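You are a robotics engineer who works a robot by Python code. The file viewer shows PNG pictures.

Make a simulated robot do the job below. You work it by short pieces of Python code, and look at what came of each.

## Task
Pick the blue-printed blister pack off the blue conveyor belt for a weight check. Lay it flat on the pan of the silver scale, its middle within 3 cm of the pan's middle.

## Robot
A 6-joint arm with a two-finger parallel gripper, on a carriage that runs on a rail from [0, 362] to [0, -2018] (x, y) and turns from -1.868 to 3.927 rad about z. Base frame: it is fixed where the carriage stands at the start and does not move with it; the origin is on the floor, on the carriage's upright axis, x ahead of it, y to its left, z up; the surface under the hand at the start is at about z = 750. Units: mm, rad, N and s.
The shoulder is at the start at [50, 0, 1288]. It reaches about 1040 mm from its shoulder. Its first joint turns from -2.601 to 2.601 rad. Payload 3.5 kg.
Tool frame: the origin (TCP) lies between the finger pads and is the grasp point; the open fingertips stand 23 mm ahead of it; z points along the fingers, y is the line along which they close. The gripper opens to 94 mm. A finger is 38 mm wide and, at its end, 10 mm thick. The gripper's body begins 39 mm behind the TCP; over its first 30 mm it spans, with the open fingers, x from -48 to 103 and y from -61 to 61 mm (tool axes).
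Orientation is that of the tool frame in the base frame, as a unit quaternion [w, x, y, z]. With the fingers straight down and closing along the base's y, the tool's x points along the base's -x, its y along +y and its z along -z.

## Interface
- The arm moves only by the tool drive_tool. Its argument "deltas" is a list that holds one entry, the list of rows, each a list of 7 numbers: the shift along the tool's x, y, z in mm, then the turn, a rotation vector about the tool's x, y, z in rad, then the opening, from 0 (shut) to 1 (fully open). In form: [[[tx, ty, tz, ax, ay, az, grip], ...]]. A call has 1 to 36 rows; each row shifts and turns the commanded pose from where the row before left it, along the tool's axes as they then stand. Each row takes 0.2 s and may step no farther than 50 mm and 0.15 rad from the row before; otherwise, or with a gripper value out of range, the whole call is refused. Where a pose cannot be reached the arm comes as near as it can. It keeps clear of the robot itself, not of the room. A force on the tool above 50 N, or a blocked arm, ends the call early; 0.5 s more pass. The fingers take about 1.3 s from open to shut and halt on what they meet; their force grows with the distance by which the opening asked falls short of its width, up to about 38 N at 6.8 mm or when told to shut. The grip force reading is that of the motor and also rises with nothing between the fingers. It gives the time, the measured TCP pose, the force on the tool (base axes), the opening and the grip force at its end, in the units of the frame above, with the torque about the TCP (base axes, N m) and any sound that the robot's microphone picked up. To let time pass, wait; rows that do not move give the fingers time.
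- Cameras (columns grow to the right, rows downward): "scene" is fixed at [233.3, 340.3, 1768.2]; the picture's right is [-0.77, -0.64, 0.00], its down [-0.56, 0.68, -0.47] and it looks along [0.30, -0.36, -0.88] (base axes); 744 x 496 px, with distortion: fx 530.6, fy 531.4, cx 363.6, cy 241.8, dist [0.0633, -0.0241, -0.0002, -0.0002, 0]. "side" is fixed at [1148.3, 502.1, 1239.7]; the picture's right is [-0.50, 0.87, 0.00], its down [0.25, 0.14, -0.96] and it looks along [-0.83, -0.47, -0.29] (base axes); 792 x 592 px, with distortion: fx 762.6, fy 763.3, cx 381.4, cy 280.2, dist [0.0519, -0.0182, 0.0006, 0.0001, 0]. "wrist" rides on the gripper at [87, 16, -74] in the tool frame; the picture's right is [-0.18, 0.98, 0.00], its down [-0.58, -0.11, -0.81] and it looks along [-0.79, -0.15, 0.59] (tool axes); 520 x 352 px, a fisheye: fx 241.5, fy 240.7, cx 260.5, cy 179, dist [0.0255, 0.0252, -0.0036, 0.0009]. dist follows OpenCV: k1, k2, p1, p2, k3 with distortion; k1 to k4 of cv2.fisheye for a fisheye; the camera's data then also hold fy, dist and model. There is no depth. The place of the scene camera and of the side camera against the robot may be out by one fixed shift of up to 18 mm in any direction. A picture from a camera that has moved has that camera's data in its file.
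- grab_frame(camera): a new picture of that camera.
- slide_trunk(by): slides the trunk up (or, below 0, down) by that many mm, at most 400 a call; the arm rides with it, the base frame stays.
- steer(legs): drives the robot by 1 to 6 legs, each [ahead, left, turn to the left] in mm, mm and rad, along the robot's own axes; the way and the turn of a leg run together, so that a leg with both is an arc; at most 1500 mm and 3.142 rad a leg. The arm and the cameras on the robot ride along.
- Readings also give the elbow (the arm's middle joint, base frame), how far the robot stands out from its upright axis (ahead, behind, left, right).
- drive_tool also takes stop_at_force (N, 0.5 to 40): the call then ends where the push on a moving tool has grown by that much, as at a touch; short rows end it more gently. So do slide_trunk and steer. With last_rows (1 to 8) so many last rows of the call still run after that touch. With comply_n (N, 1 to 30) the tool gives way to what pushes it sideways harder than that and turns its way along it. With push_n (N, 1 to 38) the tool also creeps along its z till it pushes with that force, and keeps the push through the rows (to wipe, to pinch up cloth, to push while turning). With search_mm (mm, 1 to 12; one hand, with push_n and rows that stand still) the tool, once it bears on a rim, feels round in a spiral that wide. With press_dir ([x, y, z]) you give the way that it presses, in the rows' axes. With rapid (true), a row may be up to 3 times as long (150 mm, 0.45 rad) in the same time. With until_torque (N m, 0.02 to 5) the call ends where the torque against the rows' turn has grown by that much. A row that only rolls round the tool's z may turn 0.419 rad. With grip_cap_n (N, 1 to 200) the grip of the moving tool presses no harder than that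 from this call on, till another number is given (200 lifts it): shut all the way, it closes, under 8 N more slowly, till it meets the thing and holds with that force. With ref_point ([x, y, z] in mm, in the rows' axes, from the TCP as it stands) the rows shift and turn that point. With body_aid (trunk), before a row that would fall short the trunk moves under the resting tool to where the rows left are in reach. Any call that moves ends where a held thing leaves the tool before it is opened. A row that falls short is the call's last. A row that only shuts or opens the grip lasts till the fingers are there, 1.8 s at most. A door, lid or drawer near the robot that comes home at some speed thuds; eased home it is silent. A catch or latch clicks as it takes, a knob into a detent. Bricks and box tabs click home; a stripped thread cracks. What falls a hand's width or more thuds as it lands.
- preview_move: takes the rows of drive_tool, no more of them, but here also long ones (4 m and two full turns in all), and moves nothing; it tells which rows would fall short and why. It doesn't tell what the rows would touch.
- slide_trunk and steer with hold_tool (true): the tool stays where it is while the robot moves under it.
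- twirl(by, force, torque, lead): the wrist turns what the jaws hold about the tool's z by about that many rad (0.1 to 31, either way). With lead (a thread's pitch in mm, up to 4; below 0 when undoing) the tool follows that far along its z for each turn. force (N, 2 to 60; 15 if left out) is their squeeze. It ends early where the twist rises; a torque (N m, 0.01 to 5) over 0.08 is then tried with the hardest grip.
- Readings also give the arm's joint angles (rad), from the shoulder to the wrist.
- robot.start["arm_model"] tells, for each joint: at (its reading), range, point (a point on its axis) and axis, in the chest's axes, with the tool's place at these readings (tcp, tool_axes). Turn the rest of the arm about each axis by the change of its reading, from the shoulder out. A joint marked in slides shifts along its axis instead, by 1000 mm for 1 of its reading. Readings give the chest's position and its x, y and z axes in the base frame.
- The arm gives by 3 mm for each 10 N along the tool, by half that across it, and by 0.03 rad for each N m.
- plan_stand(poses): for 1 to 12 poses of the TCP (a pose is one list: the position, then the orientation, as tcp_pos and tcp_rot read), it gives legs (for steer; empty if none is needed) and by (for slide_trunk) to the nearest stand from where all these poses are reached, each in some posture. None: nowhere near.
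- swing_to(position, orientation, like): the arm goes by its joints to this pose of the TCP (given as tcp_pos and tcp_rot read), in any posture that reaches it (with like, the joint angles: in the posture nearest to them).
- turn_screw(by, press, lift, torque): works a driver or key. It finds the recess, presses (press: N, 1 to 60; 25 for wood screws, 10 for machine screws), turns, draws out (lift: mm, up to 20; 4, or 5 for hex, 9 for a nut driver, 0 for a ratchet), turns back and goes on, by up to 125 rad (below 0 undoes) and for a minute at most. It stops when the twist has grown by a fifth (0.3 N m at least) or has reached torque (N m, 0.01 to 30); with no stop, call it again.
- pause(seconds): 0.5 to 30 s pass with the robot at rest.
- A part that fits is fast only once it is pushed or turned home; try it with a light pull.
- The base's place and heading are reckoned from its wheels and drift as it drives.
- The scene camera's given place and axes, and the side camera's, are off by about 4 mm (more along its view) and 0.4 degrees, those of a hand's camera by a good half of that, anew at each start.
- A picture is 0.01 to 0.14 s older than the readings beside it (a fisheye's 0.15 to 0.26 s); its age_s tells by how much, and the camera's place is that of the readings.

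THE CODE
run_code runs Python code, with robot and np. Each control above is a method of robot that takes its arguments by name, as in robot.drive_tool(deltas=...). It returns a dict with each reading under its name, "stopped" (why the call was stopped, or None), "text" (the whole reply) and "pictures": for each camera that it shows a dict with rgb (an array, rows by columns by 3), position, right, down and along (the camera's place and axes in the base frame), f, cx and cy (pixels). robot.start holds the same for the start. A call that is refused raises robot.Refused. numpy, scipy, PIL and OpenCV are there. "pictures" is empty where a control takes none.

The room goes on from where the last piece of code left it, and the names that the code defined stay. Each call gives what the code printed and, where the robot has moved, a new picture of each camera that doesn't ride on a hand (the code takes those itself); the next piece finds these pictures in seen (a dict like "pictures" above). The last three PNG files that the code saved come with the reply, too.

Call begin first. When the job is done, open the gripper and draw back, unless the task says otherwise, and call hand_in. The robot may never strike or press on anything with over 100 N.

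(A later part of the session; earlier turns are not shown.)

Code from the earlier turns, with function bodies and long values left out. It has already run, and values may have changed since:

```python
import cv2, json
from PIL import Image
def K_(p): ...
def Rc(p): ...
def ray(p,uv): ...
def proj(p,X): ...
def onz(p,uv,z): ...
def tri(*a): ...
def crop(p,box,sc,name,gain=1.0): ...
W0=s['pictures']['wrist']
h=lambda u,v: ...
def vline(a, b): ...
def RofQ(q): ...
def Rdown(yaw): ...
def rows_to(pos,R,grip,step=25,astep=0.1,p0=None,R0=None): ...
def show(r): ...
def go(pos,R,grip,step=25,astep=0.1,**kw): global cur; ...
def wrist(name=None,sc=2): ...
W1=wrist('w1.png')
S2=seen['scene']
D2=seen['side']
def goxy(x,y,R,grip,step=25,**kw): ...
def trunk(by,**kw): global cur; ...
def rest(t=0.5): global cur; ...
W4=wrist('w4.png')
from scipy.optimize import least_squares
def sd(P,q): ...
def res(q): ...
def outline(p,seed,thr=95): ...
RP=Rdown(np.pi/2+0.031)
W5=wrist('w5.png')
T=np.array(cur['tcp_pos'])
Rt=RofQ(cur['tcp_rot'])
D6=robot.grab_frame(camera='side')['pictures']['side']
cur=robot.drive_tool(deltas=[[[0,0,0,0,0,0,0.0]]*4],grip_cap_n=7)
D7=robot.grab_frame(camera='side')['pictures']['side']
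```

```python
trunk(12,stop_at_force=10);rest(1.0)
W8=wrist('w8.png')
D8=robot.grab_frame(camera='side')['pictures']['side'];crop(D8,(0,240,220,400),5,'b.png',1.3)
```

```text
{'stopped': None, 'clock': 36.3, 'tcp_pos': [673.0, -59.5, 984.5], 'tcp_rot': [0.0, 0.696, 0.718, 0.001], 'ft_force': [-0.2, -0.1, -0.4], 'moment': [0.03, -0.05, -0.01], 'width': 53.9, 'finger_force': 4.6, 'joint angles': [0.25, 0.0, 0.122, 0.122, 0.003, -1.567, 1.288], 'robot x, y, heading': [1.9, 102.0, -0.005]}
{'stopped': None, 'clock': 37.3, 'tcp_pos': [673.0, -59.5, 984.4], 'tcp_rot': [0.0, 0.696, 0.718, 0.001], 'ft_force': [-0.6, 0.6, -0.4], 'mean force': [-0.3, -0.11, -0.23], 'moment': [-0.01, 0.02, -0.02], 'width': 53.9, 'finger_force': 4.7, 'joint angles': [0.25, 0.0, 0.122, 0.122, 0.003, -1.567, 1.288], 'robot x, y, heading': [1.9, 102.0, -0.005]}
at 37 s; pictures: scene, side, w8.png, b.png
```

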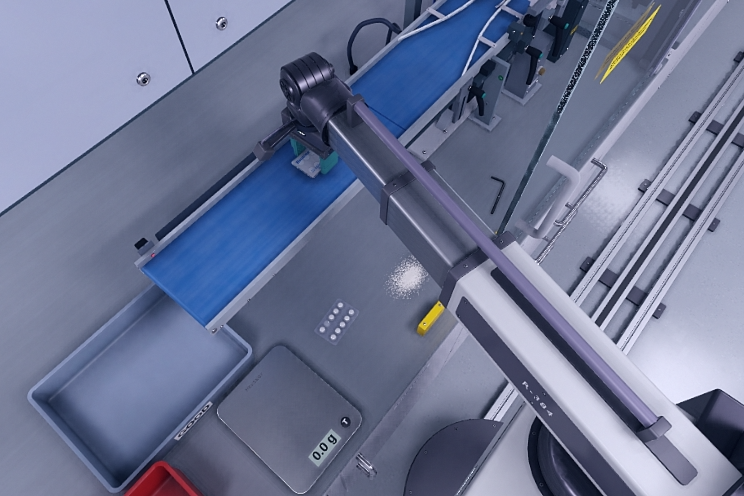

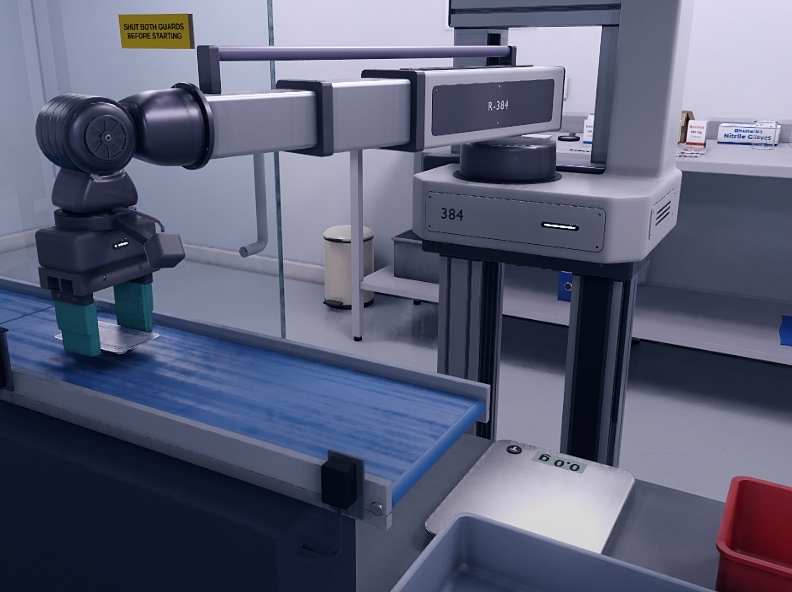

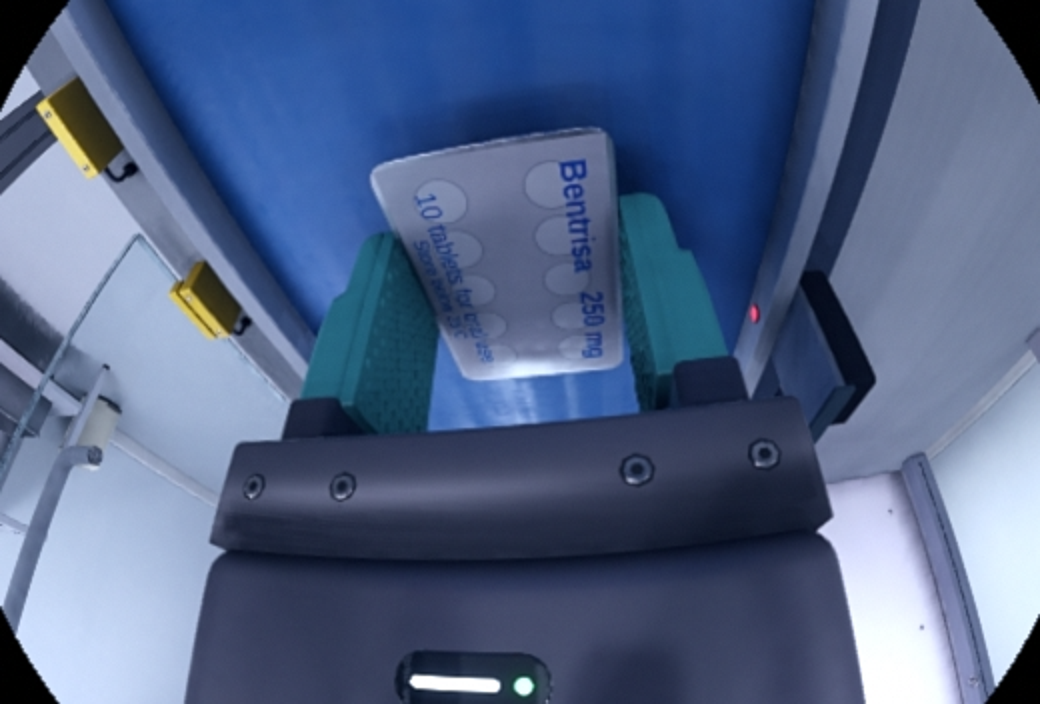

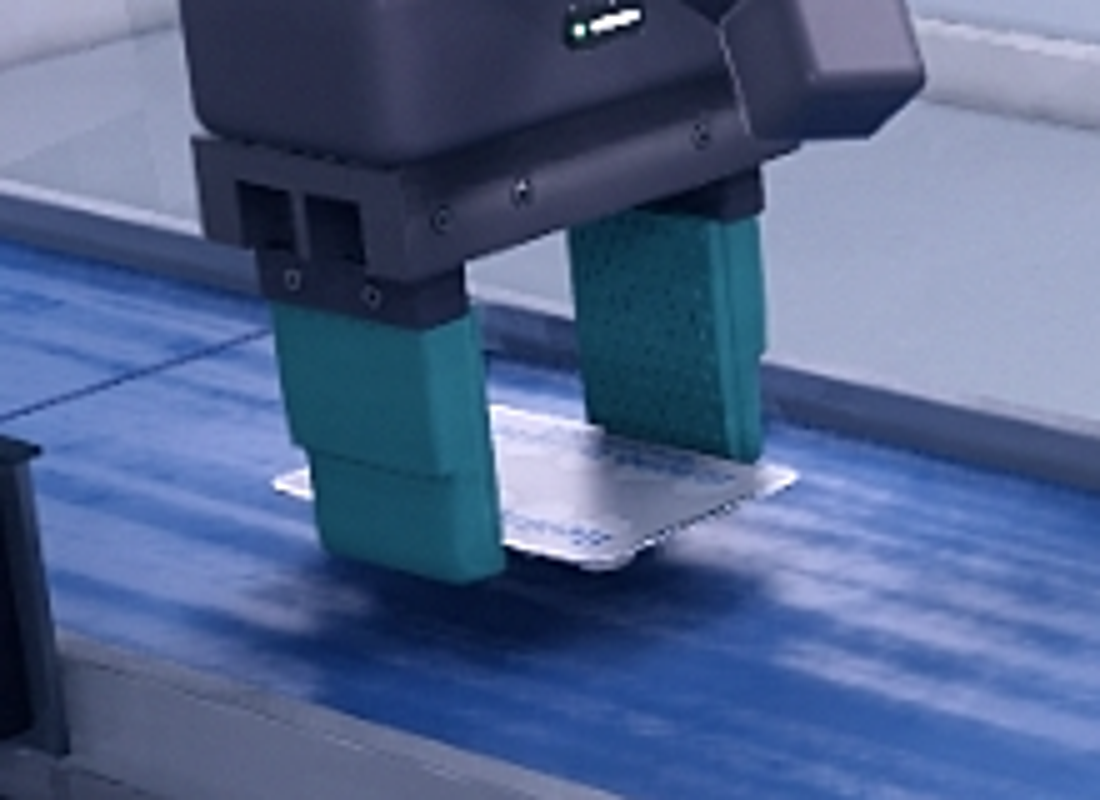

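```python
trunk(50,stop_at_force=10)
cs=lambda u,v:(205+(u+0.5)/6-0.5,335+(v+0.5)/6-0.5)
cd=lambda u,v:(410+(u+0.5)/5-0.5,425+(v+0.5)/5-0.5)
for a,b in [((843,521),(520,120)),((760,563),(607,175)),((818,620),(637,131)),((680,793),(888,197)),((620,736),(862,245))]:
    print(tri((S2,cs(*a)),(D2,cd(*b))))
print('button by wrist',tri((W0,h(357,91)),(W1,h(392,70))))
for z in (776,):
    print('edges scene',onz(S2,[cs(150,565),cs(480,893),cs(660,893),cs(880,600),cs(660,232),cs(860,415),cs(130,375),cs(280,215)],z).round(1).tolist())
for z in (760,765,770):
    print(z,'W0 edges',onz(W0,[h(420,47),h(524,130),h(470,236),h(360,160),h(357,91)],z).round(1).tolist())
    print(z,'W1 edges',onz(W1,[h(500,76),h(615,15),h(350,35),h(392,70)],z).round(1).tolist())
```

```text
{'stopped': None, 'clock': 40.9, 'tcp_pos': [673.7, -59.3, 1034.9], 'tcp_rot': [0.0, 0.696, 0.718, 0.001], 'ft_force': [-0.3, 0.3, 0.8], 'moment': [0.01, -0.02, 0.0], 'width': 53.9, 'finger_force': 4.8, 'joint angles': [0.25, 0.0, 0.122, 0.122, 0.003, -1.567, 1.288], 'robot x, y, heading': [1.9, 102.0, -0.005]}
(array([365.8, 234.1, 784.8]), [1.8, 1.8])
(array([377. , 258.8, 783.1]), [2.4, 2.4])
(array([353.8, 259. , 783. ]), [1.6, 1.6])
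(array([353.9, 318.4, 783. ]), [1.5, 1.5])
(array([377.1, 318.6, 782.9]), [1.8, 1.8])
button by wrist (array([350.5, 239.5, 776.2]), [1.1, 1.1])
edges scene [[516.8, 370.7, 776.0], [381.1, 371.5, 776.0], [342.1, 339.2, 776.0], [344.7, 241.0, 776.0], [467.2, 203.1, 776.0], [383.5, 205.0, 776.0], [561.7, 337.3, 776.0], [561.7, 274.6, 776.0]]
760 W0 edges [[330.7, 301.7, 760.0], [432.7, 374.3, 760.0], [552.8, 289.8, 760.0], [428.0, 205.1, 760.0], [355.5, 231.6, 760.0]]
760 W1 edges [[437.8, 207.2, 760.0], [543.7, 247.3, 760.0], [320.5, 278.7, 760.0], [345.5, 236.1, 760.0]]
765 W0 edges [[329.4, 303.0, 765.0], [430.2, 374.7, 765.0], [548.9, 291.3, 765.0], [425.6, 207.6, 765.0], [353.9, 233.7, 765.0]]
765 W1 edges [[438.3, 208.9, 765.0], [543.0, 248.6, 765.0], [322.4, 279.6, 765.0], [347.1, 237.5, 765.0]]
770 W0 edges [[328.1, 304.2, 770.0], [427.7, 375.2, 770.0], [545.0, 292.7, 770.0], [423.1, 210.0, 770.0], [352.3, 235.8, 770.0]]
770 W1 edges [[438.9, 210.7, 770.0], [542.3, 249.9, 770.0], [324.3, 280.6, 770.0], [348.8, 238.9, 770.0]]
at 41 s; pictures: scene, side
```

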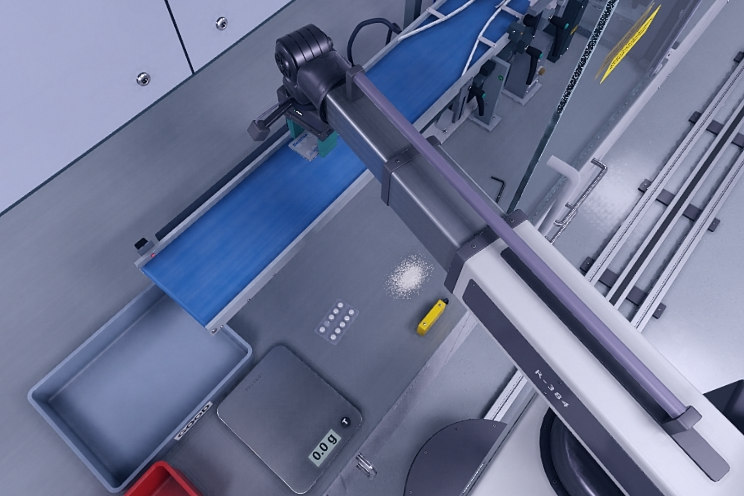

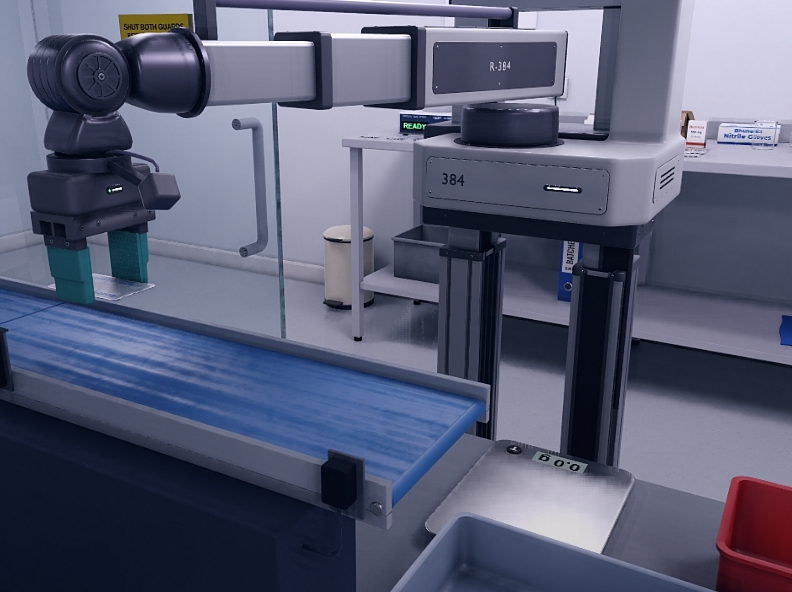

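```python
print('chest front corner',onz(S2,(500,450),1125).round(),onz(S2,(560,378),1125).round())
z0=cur['tcp_pos'][2]
RS=Rdown(np.pi/2)
rows=rows_to([660,130,z0],RP,0,step=16)+rows_to([445,293,z0],RS,0,step=16,p0=[660,130,z0],R0=RP)
print(len(rows),robot.preview_move(deltas=[rows])['text'])
cur=robot.drive_tool(deltas=[rows]);show(cur);rest()
W9=wrist('w9.png')
```

```text
chest front corner [ 167.  180. 1125.] [ 156.   66. 1125.]
29 every row is in reach
{'stopped': 'stopped in row 4: the held thing left the tool; the commanded pose is now the measured one', 'clock': 42.1, 'tcp_pos': [669.9, -22.0, 1035.2], 'tcp_rot': [0.002, 0.697, 0.718, 0.001], 'ft_force': [0.3, -0.1, -0.3], 'moment': [0.0, -0.04, -0.03], 'width': 48.7, 'finger_force': 0.1, 'joint angles': [0.19, 0.0, 0.115, 0.115, 0.0, -1.567, 1.347], 'robot x, y, heading': [1.9, 101.9, -0.005]}
{'stopped': None, 'clock': 42.7, 'tcp_pos': [670.3, -21.6, 1035.3], 'tcp_rot': [0.001, 0.697, 0.717, 0.002], 'ft_force': [-0.3, 0.6, 0.6], 'mean force': [0.24, -0.03, -0.23], 'moment': [-0.01, 0.0, -0.02], 'width': 42.1, 'finger_force': 0.0, 'joint angles': [0.192, 0.0, 0.115, 0.115, 0.003, -1.567, 1.347], 'robot x, y, heading': [1.9, 102.1, -0.005]}
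at 43 s; pictures: scene, side, w9.png
```

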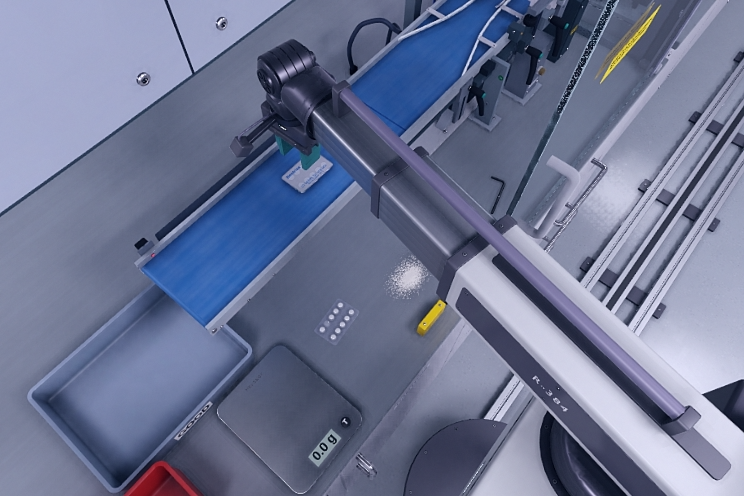

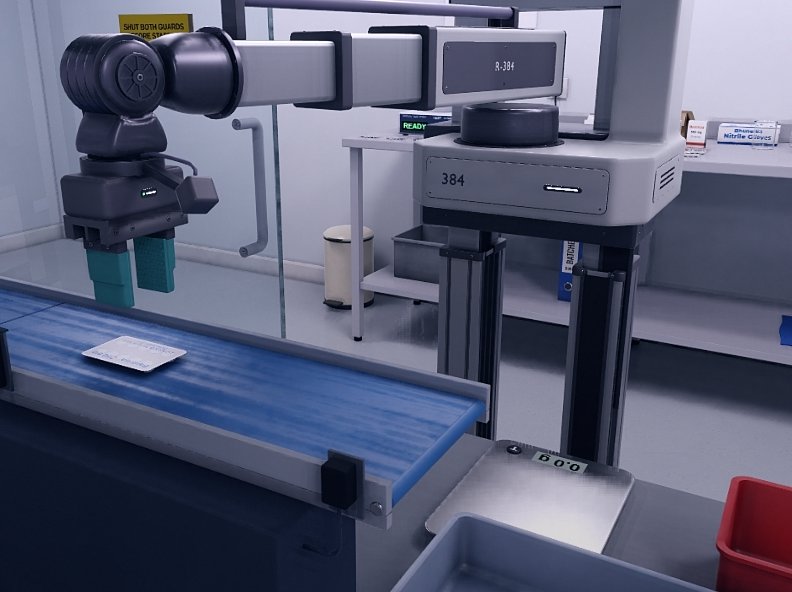

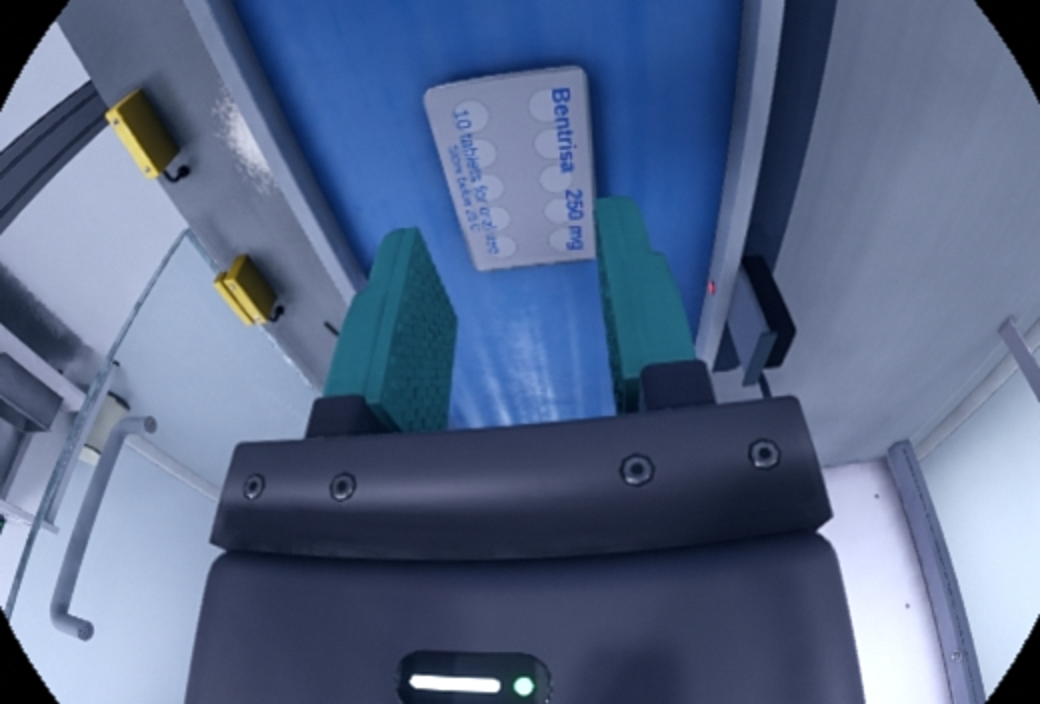

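```python
crop(W8,(160,80,350,200),7,'a.png',1.5)
crop(D8,(40,300,180,380),9,'b.png',1.4)
c=outline(W9,proj(W9,[672,-38,955]),thr=80)[::4]
g=least_squares(lambda q:sd(onz(W9,c,954.5),q),[672,-38,0,54,86,4],loss='soft_l1',f_scale=0.5);print(g.x.round(3).tolist(),np.std(g.fun))
crop(W9,(190,20,320,150),8,'c.png',1.3)
```

```text
[669.013, -32.218, -0.009, 52.961, 85.003, 4.024] 0.22759023063624836
at 43 s; pictures: a.png, b.png, c.png
```

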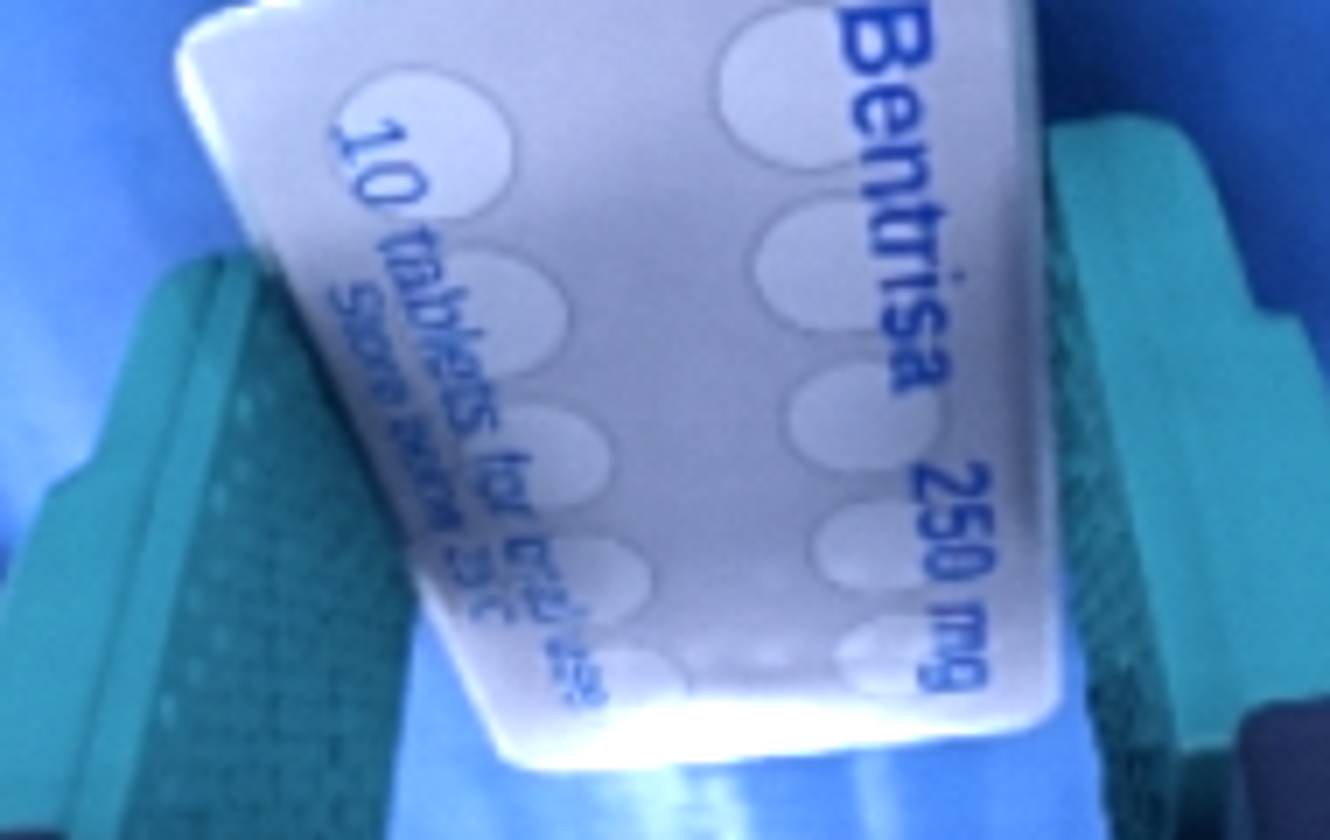

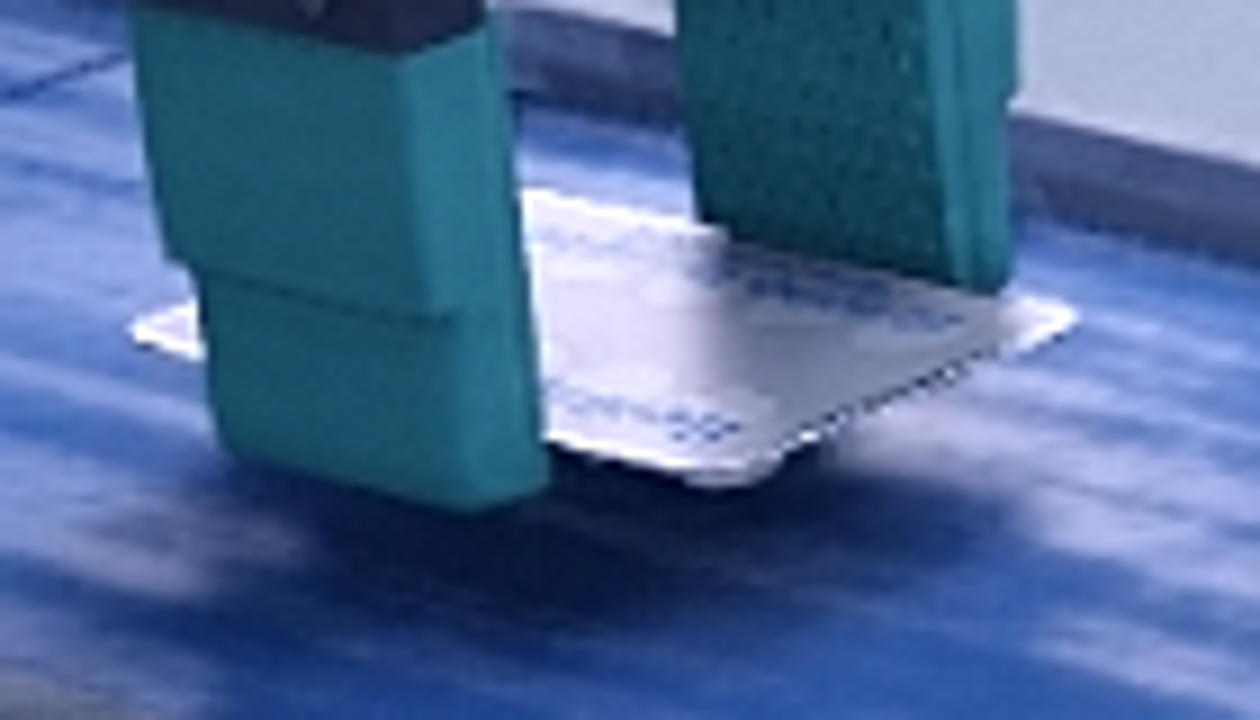

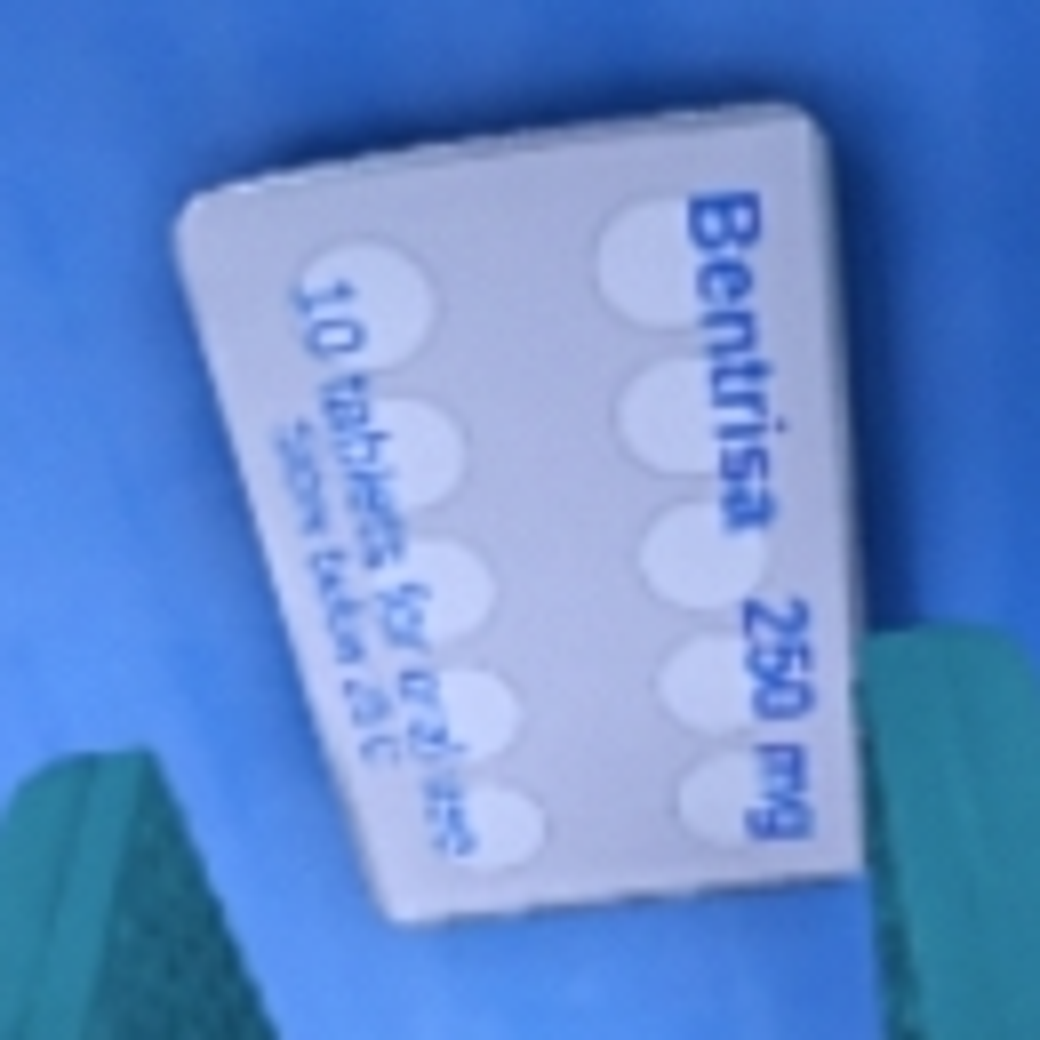

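```python
def grip(gv,n=3,**kw):
    global cur
    cur=robot.drive_tool(deltas=[[[0,0,0,0,0,0,float(gv)]]*n],**kw);show(cur);return cur
grip(0.8,grip_cap_n=200)
grip(52/94);rest()
grip(0.8)
RP=Rdown(np.pi/2-0.009)
goxy(669.3,-32.2,RP,0.8,step=5);rest()
trunk(985-cur['tcp_pos'][2],stop_at_force=4);rest()
W10=wrist('w10.png')
```

```text
{'stopped': None, 'clock': 46.8, 'tcp_pos': [670.2, -21.6, 1035.3], 'tcp_rot': [0.001, 0.697, 0.717, 0.002], 'ft_force': [0.0, -0.5, -0.5], 'mean force': [-0.05, 0.04, 0.03], 'moment': [-0.04, 0.0, -0.04], 'width': 75.3, 'finger_force': 0.2, 'joint angles': [0.192, 0.0, 0.115, 0.115, 0.003, -1.567, 1.347], 'robot x, y, heading': [1.9, 102.0, -0.005]}
{'stopped': None, 'clock': 48.2, 'tcp_pos': [670.2, -21.6, 1035.3], 'tcp_rot': [0.001, 0.697, 0.717, 0.002], 'ft_force': [-0.2, -0.7, 0.4], 'mean force': [0.1, 0.09, -0.02], 'moment': [-0.03, 0.02, -0.01], 'width': 51.9, 'finger_force': 0.1, 'joint angles': [0.192, 0.0, 0.115, 0.115, 0.003, -1.567, 1.347], 'robot x, y, heading': [1.9, 102.0, -0.005]}
{'stopped': None, 'clock': 48.7, 'tcp_pos': [670.2, -21.6, 1035.3], 'tcp_rot': [0.001, 0.697, 0.717, 0.002], 'ft_force': [-1.0, -0.1, 0.4], 'mean force': [-0.33, 0.0, 0.02], 'moment': [-0.02, 0.01, -0.02], 'width': 51.9, 'finger_force': 0.0, 'joint angles': [0.192, 0.0, 0.115, 0.115, 0.003, -1.567, 1.347], 'robot x, y, heading': [1.9, 102.0, -0.005]}
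{'stopped': None, 'clock': 50.1, 'tcp_pos': [670.2, -21.6, 1035.3], 'tcp_rot': [0.001, 0.697, 0.717, 0.002], 'ft_force': [0.4, -0.1, -1.1], 'mean force': [0.2, -0.07, -0.1], 'moment': [-0.02, 0.0, -0.02], 'width': 75.0, 'finger_force': 0.1, 'joint angles': [0.192, 0.0, 0.115, 0.115, 0.003, -1.567, 1.347], 'robot x, y, heading': [1.9, 102.0, -0.005]}
{'stopped': None, 'clock': 51.1, 'tcp_pos': [668.2, -31.9, 1034.6], 'tcp_rot': [0.0, 0.709, 0.705, 0.0], 'ft_force': [0.7, -0.3, 0.5], 'moment': [0.01, -0.01, -0.03], 'width': 75.0, 'finger_force': 0.0, 'joint angles': [0.206, 0.0, 0.117, 0.117, 0.0, -1.571, 1.368], 'robot x, y, heading': [1.9, 102.0, -0.005]}
{'stopped': None, 'clock': 51.6, 'tcp_pos': [668.2, -31.9, 1034.6], 'tcp_rot': [0.0, 0.709, 0.705, 0.0], 'ft_force': [0.3, 0.2, 0.5], 'mean force': [0.33, 0.14, 0.17], 'moment': [-0.01, 0.01, 0.02], 'width': 75.0, 'finger_force': 0.1, 'joint angles': [0.206, 0.0, 0.117, 0.117, 0.0, -1.571, 1.368], 'robot x, y, heading': [1.9, 102.0, -0.005]}
{'stopped': None, 'clock': 55.3, 'tcp_pos': [669.9, -32.6, 984.8], 'tcp_rot': [0.0, 0.709, 0.705, 0.0], 'ft_force': [0.6, -0.4, -0.1], 'moment': [0.02, 0.01, -0.01], 'width': 75.0, 'finger_force': 0.0, 'joint angles': [0.206, 0.0, 0.117, 0.117, 0.0, -1.571, 1.368], 'robot x, y, heading': [1.9, 102.0, -0.005]}
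{'stopped': None, 'clock': 55.8, 'tcp_pos': [669.9, -32.6, 985.0], 'tcp_rot': [0.0, 0.709, 0.705, 0.0], 'ft_force': [1.4, 0.9, 0.6], 'mean force': [0.08, 0.31, 0.15], 'moment': [0.01, 0.01, -0.01], 'width': 75.0, 'finger_force': 0.0, 'joint angles': [0.206, 0.0, 0.117, 0.117, 0.0, -1.571, 1.368], 'robot x, y, heading': [1.9, 102.0, -0.005]}
at 56 s; pictures: scene, side, w10.png
```

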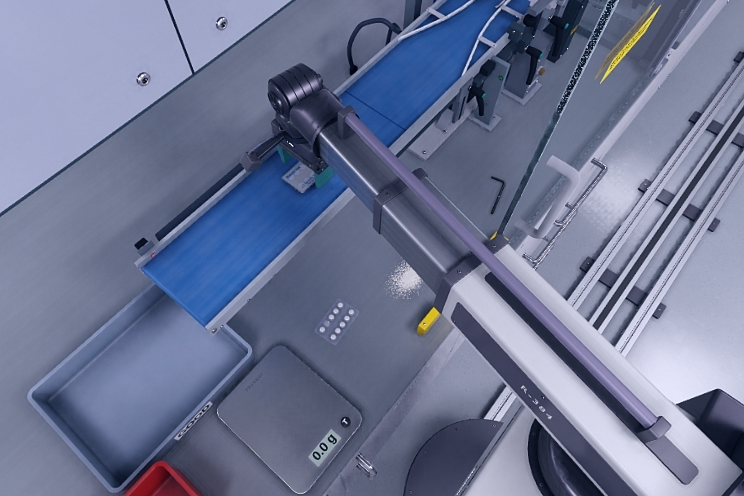

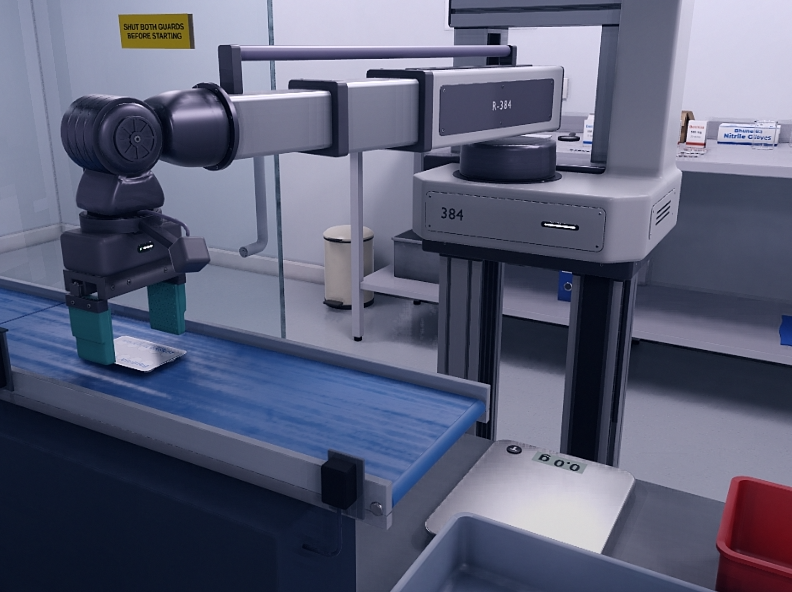

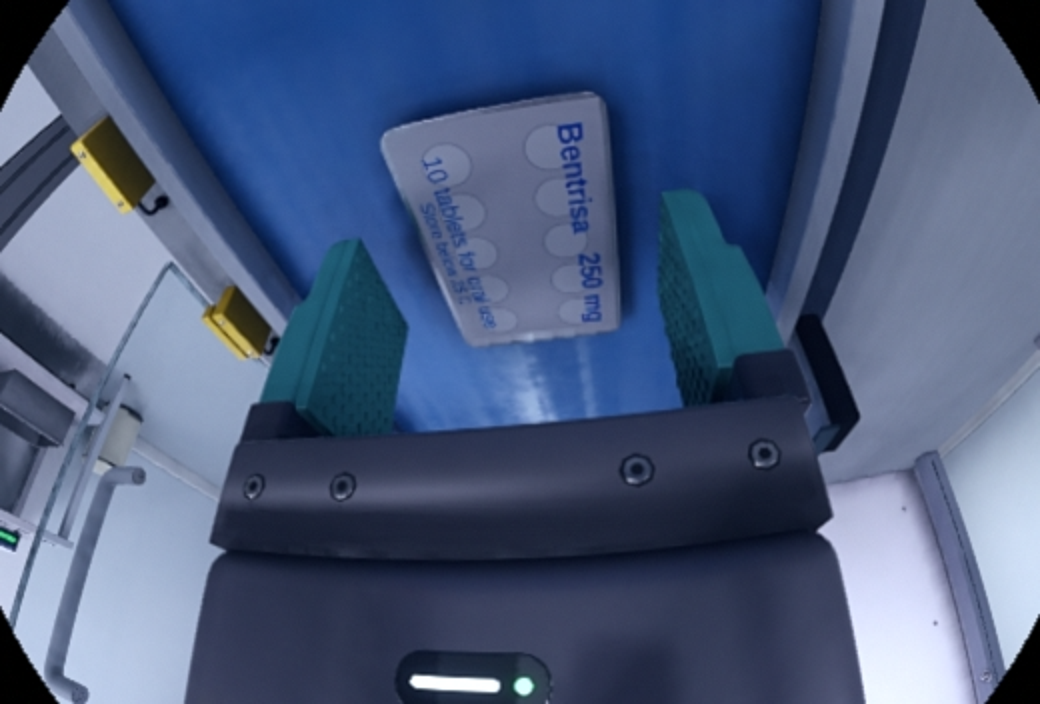

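```python
TT='trunk travel left (down, up)'
print(cur[TT])
trunk(-11,stop_at_force=3);print(cur[TT])
for i in range(7):
    trunk(-1,stop_at_force=2.5);st=cur['stopped'];rest();print(cur[TT])
    if st or cur['mean force'][2]>1.0: break
```

```text
[-682.0, 288.0]
{'stopped': None, 'clock': 57.3, 'tcp_pos': [670.3, -32.6, 975.4], 'tcp_rot': [0.0, 0.709, 0.705, 0.0], 'ft_force': [0.8, 0.0, -0.4], 'moment': [0.0, 0.05, 0.0], 'width': 75.0, 'finger_force': 0.0, 'joint angles': [0.206, 0.0, 0.117, 0.117, 0.0, -1.571, 1.368], 'robot x, y, heading': [1.9, 102.0, -0.005]}
[-671.0, 299.0]
{'stopped': None, 'clock': 57.8, 'tcp_pos': [670.4, -31.8, 974.0], 'tcp_rot': [0.0, 0.709, 0.705, 0.0], 'ft_force': [0.4, -0.1, -0.3], 'moment': [-0.01, 0.02, 0.01], 'width': 75.0, 'finger_force': 0.0, 'joint angles': [0.206, 0.0, 0.117, 0.117, 0.0, -1.571, 1.368], 'robot x, y, heading': [1.9, 102.0, -0.005]}
{'stopped': None, 'clock': 58.3, 'tcp_pos': [670.3, -31.8, 974.1], 'tcp_rot': [0.0, 0.709, 0.705, 0.0], 'ft_force': [0.6, -0.1, 0.0], 'mean force': [0.03, 0.39, -0.26], 'moment': [0.01, 0.02, 0.01], 'width': 75.0, 'finger_force': 0.1, 'joint angles': [0.206, 0.0, 0.117, 0.117, 0.0, -1.571, 1.368], 'robot x, y, heading': [1.9, 102.0, -0.005]}
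[-670.0, 300.0]
{'stopped': None, 'clock': 58.9, 'tcp_pos': [670.0, -31.5, 973.8], 'tcp_rot': [0.0, 0.709, 0.705, 0.0], 'ft_force': [-0.2, -1.4, -0.2], 'moment': [0.0, 0.0, 0.02], 'width': 75.0, 'finger_force': 0.0, 'joint angles': [0.206, 0.0, 0.117, 0.117, 0.0, -1.571, 1.368], 'robot x, y, heading': [1.9, 102.0, -0.005]}
{'stopped': None, 'clock': 59.4, 'tcp_pos': [669.9, -31.5, 973.9], 'tcp_rot': [0.0, 0.709, 0.705, 0.0], 'ft_force': [1.3, 0.4, -0.6], 'mean force': [-0.02, 0.2, -0.31], 'moment': [0.01, 0.02, -0.02], 'width': 75.0, 'finger_force': 0.0, 'joint angles': [0.206, 0.0, 0.117, 0.117, 0.0, -1.571, 1.368], 'robot x, y, heading': [1.9, 102.0, -0.005]}
[-669.0, 301.0]
{'stopped': None, 'clock': 59.9, 'tcp_pos': [669.3, -32.8, 971.6], 'tcp_rot': [0.0, 0.709, 0.705, 0.0], 'ft_force': [-0.4, 0.0, -0.2], 'moment': [0.0, -0.02, 0.03], 'width': 75.0, 'finger_force': 0.0, 'joint angles': [0.206, 0.0, 0.117, 0.117, 0.0, -1.571, 1.368], 'robot x, y, heading': [1.9, 102.0, -0.005]}
{'stopped': None, 'clock': 60.4, 'tcp_pos': [669.3, -32.8, 971.7], 'tcp_rot': [0.0, 0.709, 0.705, 0.0], 'ft_force': [0.0, 0.2, 0.2], 'mean force': [0.06, -0.06, -0.24], 'moment': [-0.02, 0.03, -0.03], 'width': 75.0, 'finger_force': 0.1, 'joint angles': [0.206, 0.0, 0.117, 0.117, 0.0, -1.571, 1.368], 'robot x, y, heading': [1.9, 102.0, -0.005]}
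[-668.0, 302.0]
{'stopped': 'the force on the tool changed by as much as was asked; the commanded pose is now the measured one', 'clock': 61.3, 'tcp_pos': [669.1, -32.8, 971.2], 'tcp_rot': [0.0, 0.709, 0.705, 0.0], 'ft_force': [1.5, -0.8, 8.8], 'moment': [0.0, -0.01, 0.0], 'width': 75.0, 'finger_force': 0.1, 'joint angles': [0.206, 0.0, 0.117, 0.117, 0.0, -1.571, 1.368], 'robot x, y, heading': [1.9, 102.0, -0.005]}
{'stopped': None, 'clock': 61.8, 'tcp_pos': [669.1, -32.8, 971.2], 'tcp_rot': [0.0, 0.709, 0.705, 0.0], 'ft_force': [1.0, -0.5, 11.0], 'mean force': [1.39, -0.28, 11.16], 'moment': [0.0, 0.04, 0.01], 'width': 75.0, 'finger_force': 0.0, 'joint angles': [0.206, 0.0, 0.117, 0.117, 0.0, -1.571, 1.368], 'robot x, y, heading': [1.9, 102.0, -0.005]}
[-668.0, 302.0]
at 62 s; pictures: scene, side
```

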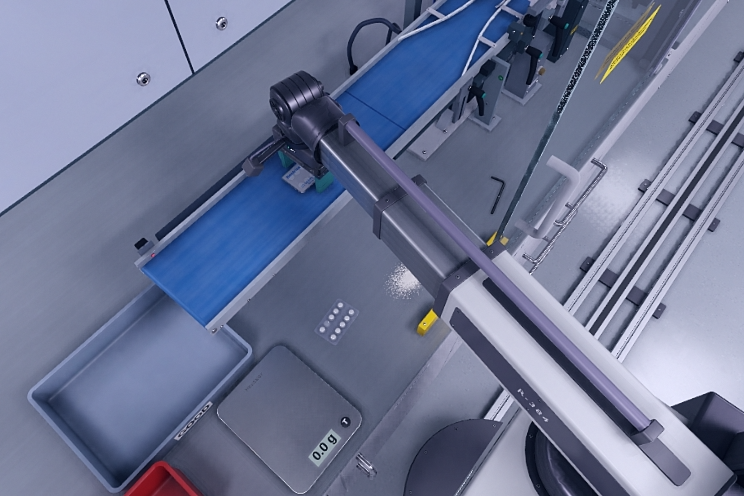

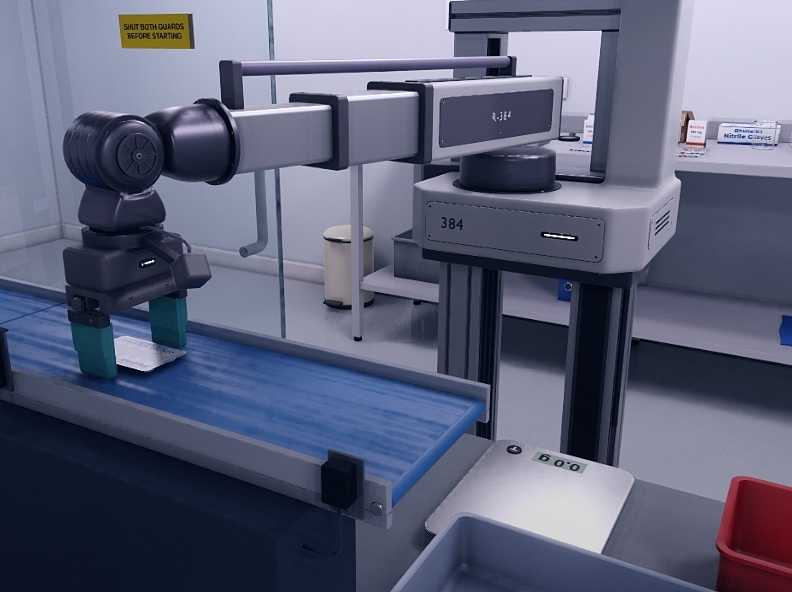

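```python
for i in range(4):
    trunk(0.8 if i==0 else 0.5);rest();print(cur[TT])
    if cur['mean force'][2]<0.8: break
G=51.8/94
grip(60/94)
grip(G,n=4);rest(0.6)
W11=wrist('w11.png')
D11=robot.grab_frame(camera='side')['pictures']['side'];crop(D11,(60,310,200,390),9,'b.png',1.4)
```

```text
{'stopped': None, 'clock': 62.6, 'tcp_pos': [669.3, -32.8, 972.1], 'tcp_rot': [0.0, 0.709, 0.705, 0.0], 'ft_force': [0.5, -0.5, -0.3], 'moment': [0.0, 0.01, -0.02], 'width': 75.0, 'finger_force': 0.1, 'joint angles': [0.206, 0.0, 0.117, 0.117, 0.0, -1.571, 1.368], 'robot x, y, heading': [1.9, 102.1, -0.005]}
{'stopped': None, 'clock': 63.1, 'tcp_pos': [669.9, -31.7, 972.4], 'tcp_rot': [0.0, 0.709, 0.705, 0.0], 'ft_force': [-0.1, 0.0, -0.5], 'mean force': [0.04, -0.12, -0.23], 'moment': [0.0, -0.01, 0.02], 'width': 75.0, 'finger_force': 0.0, 'joint angles': [0.206, 0.0, 0.117, 0.117, 0.0, -1.571, 1.368], 'robot x, y, heading': [1.9, 102.0, -0.005]}
[-669.0, 301.0]
{'stopped': None, 'clock': 64.5, 'tcp_pos': [669.9, -31.7, 972.4], 'tcp_rot': [0.0, 0.709, 0.705, 0.0], 'ft_force': [0.2, -0.1, -0.6], 'mean force': [-0.09, 0.06, 0.14], 'moment': [0.03, 0.02, 0.04], 'width': 59.8, 'finger_force': 0.0, 'joint angles': [0.206, 0.0, 0.117, 0.117, 0.0, -1.571, 1.368], 'robot x, y, heading': [1.9, 102.0, -0.005]}
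{'stopped': None, 'clock': 66.0, 'tcp_pos': [669.9, -31.7, 972.4], 'tcp_rot': [0.0, 0.709, 0.705, 0.0], 'ft_force': [-0.8, 0.5, -0.4], 'mean force': [-0.02, 0.15, 0.09], 'moment': [-0.01, -0.01, 0.02], 'width': 53.2, 'finger_force': 9.9, 'joint angles': [0.206, 0.0, 0.117, 0.117, 0.0, -1.571, 1.368], 'robot x, y, heading': [1.9, 102.0, -0.005]}
{'stopped': None, 'clock': 66.5, 'tcp_pos': [669.9, -31.7, 972.4], 'tcp_rot': [0.0, 0.709, 0.705, 0.0], 'ft_force': [0.2, -0.4, 0.2], 'mean force': [0.08, 0.12, -0.11], 'moment': [0.01, 0.0, -0.04], 'width': 53.2, 'finger_force': 10.0, 'joint angles': [0.206, 0.0, 0.117, 0.117, 0.0, -1.571, 1.368], 'robot x, y, heading': [1.9, 102.0, -0.005]}
at 67 s; pictures: scene, side, w11.png, b.png
```

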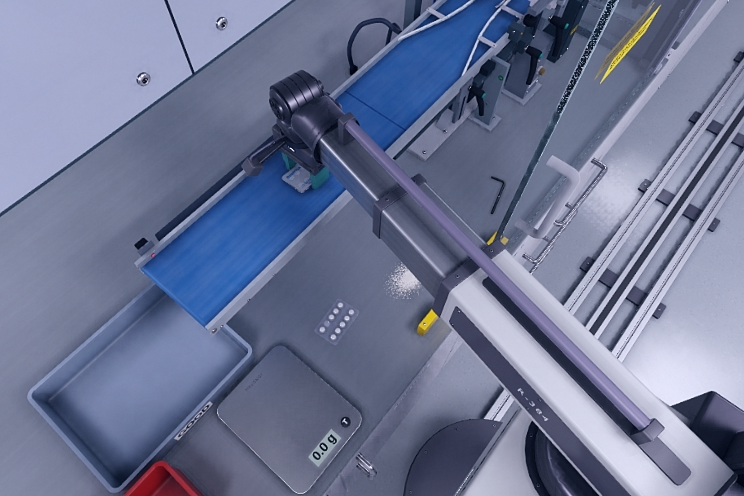

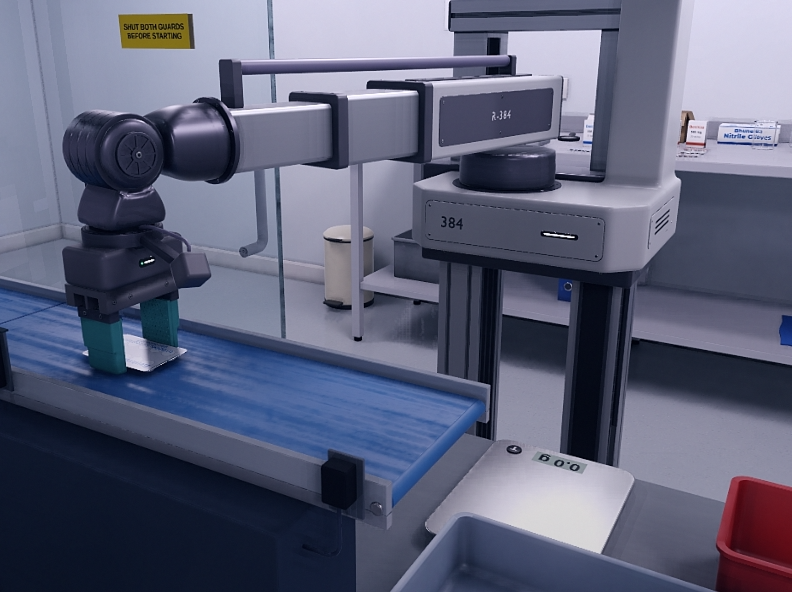

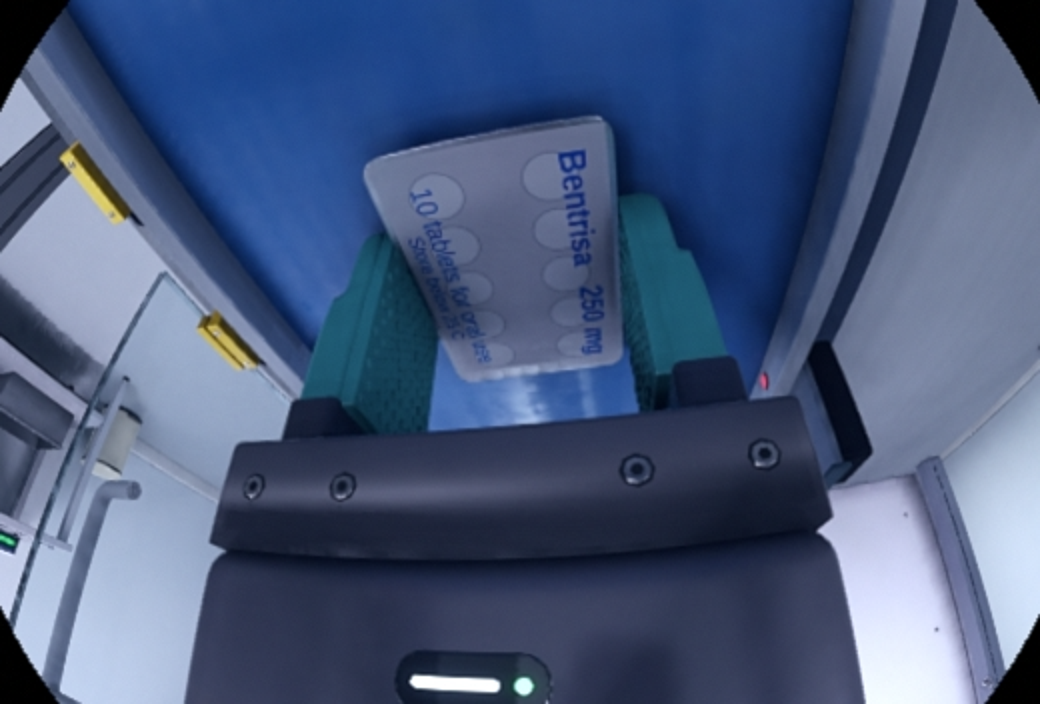

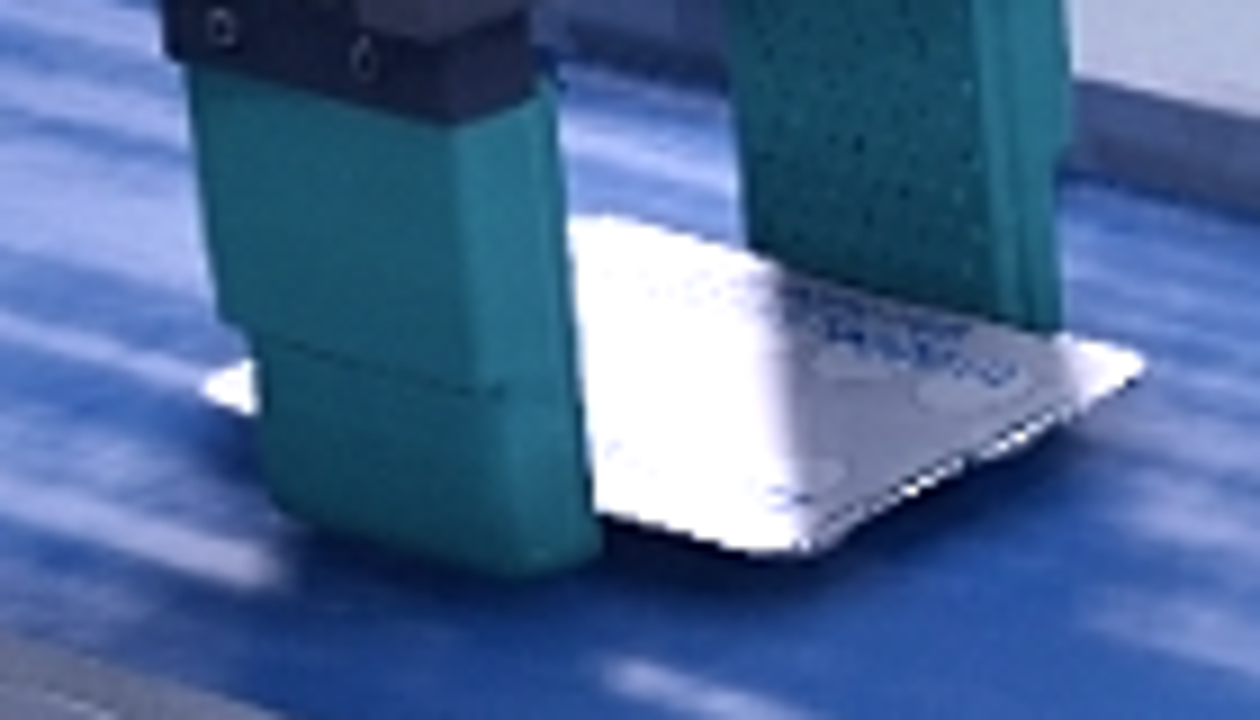

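```python
trunk(7,stop_at_force=10);rest()
Wa=wrist()
goxy(670,50,RP,G,step=16)
if not cur['stopped']:
    goxy(650,100,RP,G,step=12)
if not cur['stopped']:
    goxy(665,160,RP,G,step=12)
rest()
Wb=wrist()
Image.fromarray(np.hstack([cv2.resize(w['rgb'][40:210,160:340],None,fx=3,fy=3,interpolation=cv2.INTER_CUBIC) for w in (W11,Wa,Wb)])).save('a.png')
```

```text
{'stopped': None, 'clock': 67.6, 'tcp_pos': [670.4, -31.5, 979.1], 'tcp_rot': [0.0, 0.709, 0.705, 0.0], 'ft_force': [0.3, -0.7, -0.5], 'moment': [-0.03, 0.03, 0.0], 'width': 53.2, 'finger_force': 10.2, 'joint angles': [0.206, 0.0, 0.117, 0.117, 0.0, -1.571, 1.368], 'robot x, y, heading': [1.9, 102.0, -0.005]}
{'stopped': None, 'clock': 68.2, 'tcp_pos': [670.4, -31.5, 979.0], 'tcp_rot': [0.0, 0.709, 0.705, 0.0], 'ft_force': [0.9, 0.8, -0.5], 'mean force': [-0.09, 0.31, -0.06], 'moment': [0.03, 0.0, -0.02], 'width': 53.2, 'finger_force': 9.8, 'joint angles': [0.206, 0.0, 0.117, 0.117, 0.0, -1.571, 1.368], 'robot x, y, heading': [1.9, 102.0, -0.005]}
{'stopped': None, 'clock': 69.8, 'tcp_pos': [669.7, 49.7, 978.2], 'tcp_rot': [0.001, 0.709, 0.705, 0.0], 'ft_force': [0.5, 0.7, 0.4], 'moment': [0.01, -0.01, 0.0], 'width': 53.2, 'finger_force': 10.6, 'joint angles': [0.079, 0.0, 0.112, 0.112, -0.002, -1.571, 1.496], 'robot x, y, heading': [1.9, 102.0, -0.005]}
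{'stopped': None, 'clock': 71.2, 'tcp_pos': [649.2, 99.2, 978.6], 'tcp_rot': [-0.003, 0.713, 0.701, 0.0], 'ft_force': [0.5, -0.3, 0.3], 'moment': [-0.02, -0.01, -0.01], 'width': 53.2, 'finger_force': 10.3, 'joint angles': [-0.002, 0.0, 0.099, 0.099, 0.003, -1.576, 1.585], 'robot x, y, heading': [1.9, 102.1, -0.005]}
{'stopped': None, 'clock': 73.0, 'tcp_pos': [666.5, 160.3, 978.5], 'tcp_rot': [0.002, 0.71, 0.704, -0.002], 'ft_force': [-0.3, -0.1, -0.3], 'moment': [-0.04, -0.02, -0.03], 'width': 53.2, 'finger_force': 9.9, 'joint angles': [-0.103, 0.0, 0.11, 0.11, -0.005, -1.571, 1.677], 'robot x, y, heading': [1.9, 102.0, -0.005]}
{'stopped': None, 'clock': 73.5, 'tcp_pos': [666.5, 160.2, 978.5], 'tcp_rot': [0.001, 0.71, 0.704, -0.001], 'ft_force': [-0.3, 0.2, 0.0], 'mean force': [-0.19, 0.18, -0.02], 'moment': [0.01, 0.0, -0.01], 'width': 53.2, 'finger_force': 9.9, 'joint angles': [-0.103, 0.0, 0.11, 0.11, -0.003, -1.571, 1.677], 'robot x, y, heading': [1.9, 102.1, -0.005]}
at 73 s; pictures: scene, side, a.png
```

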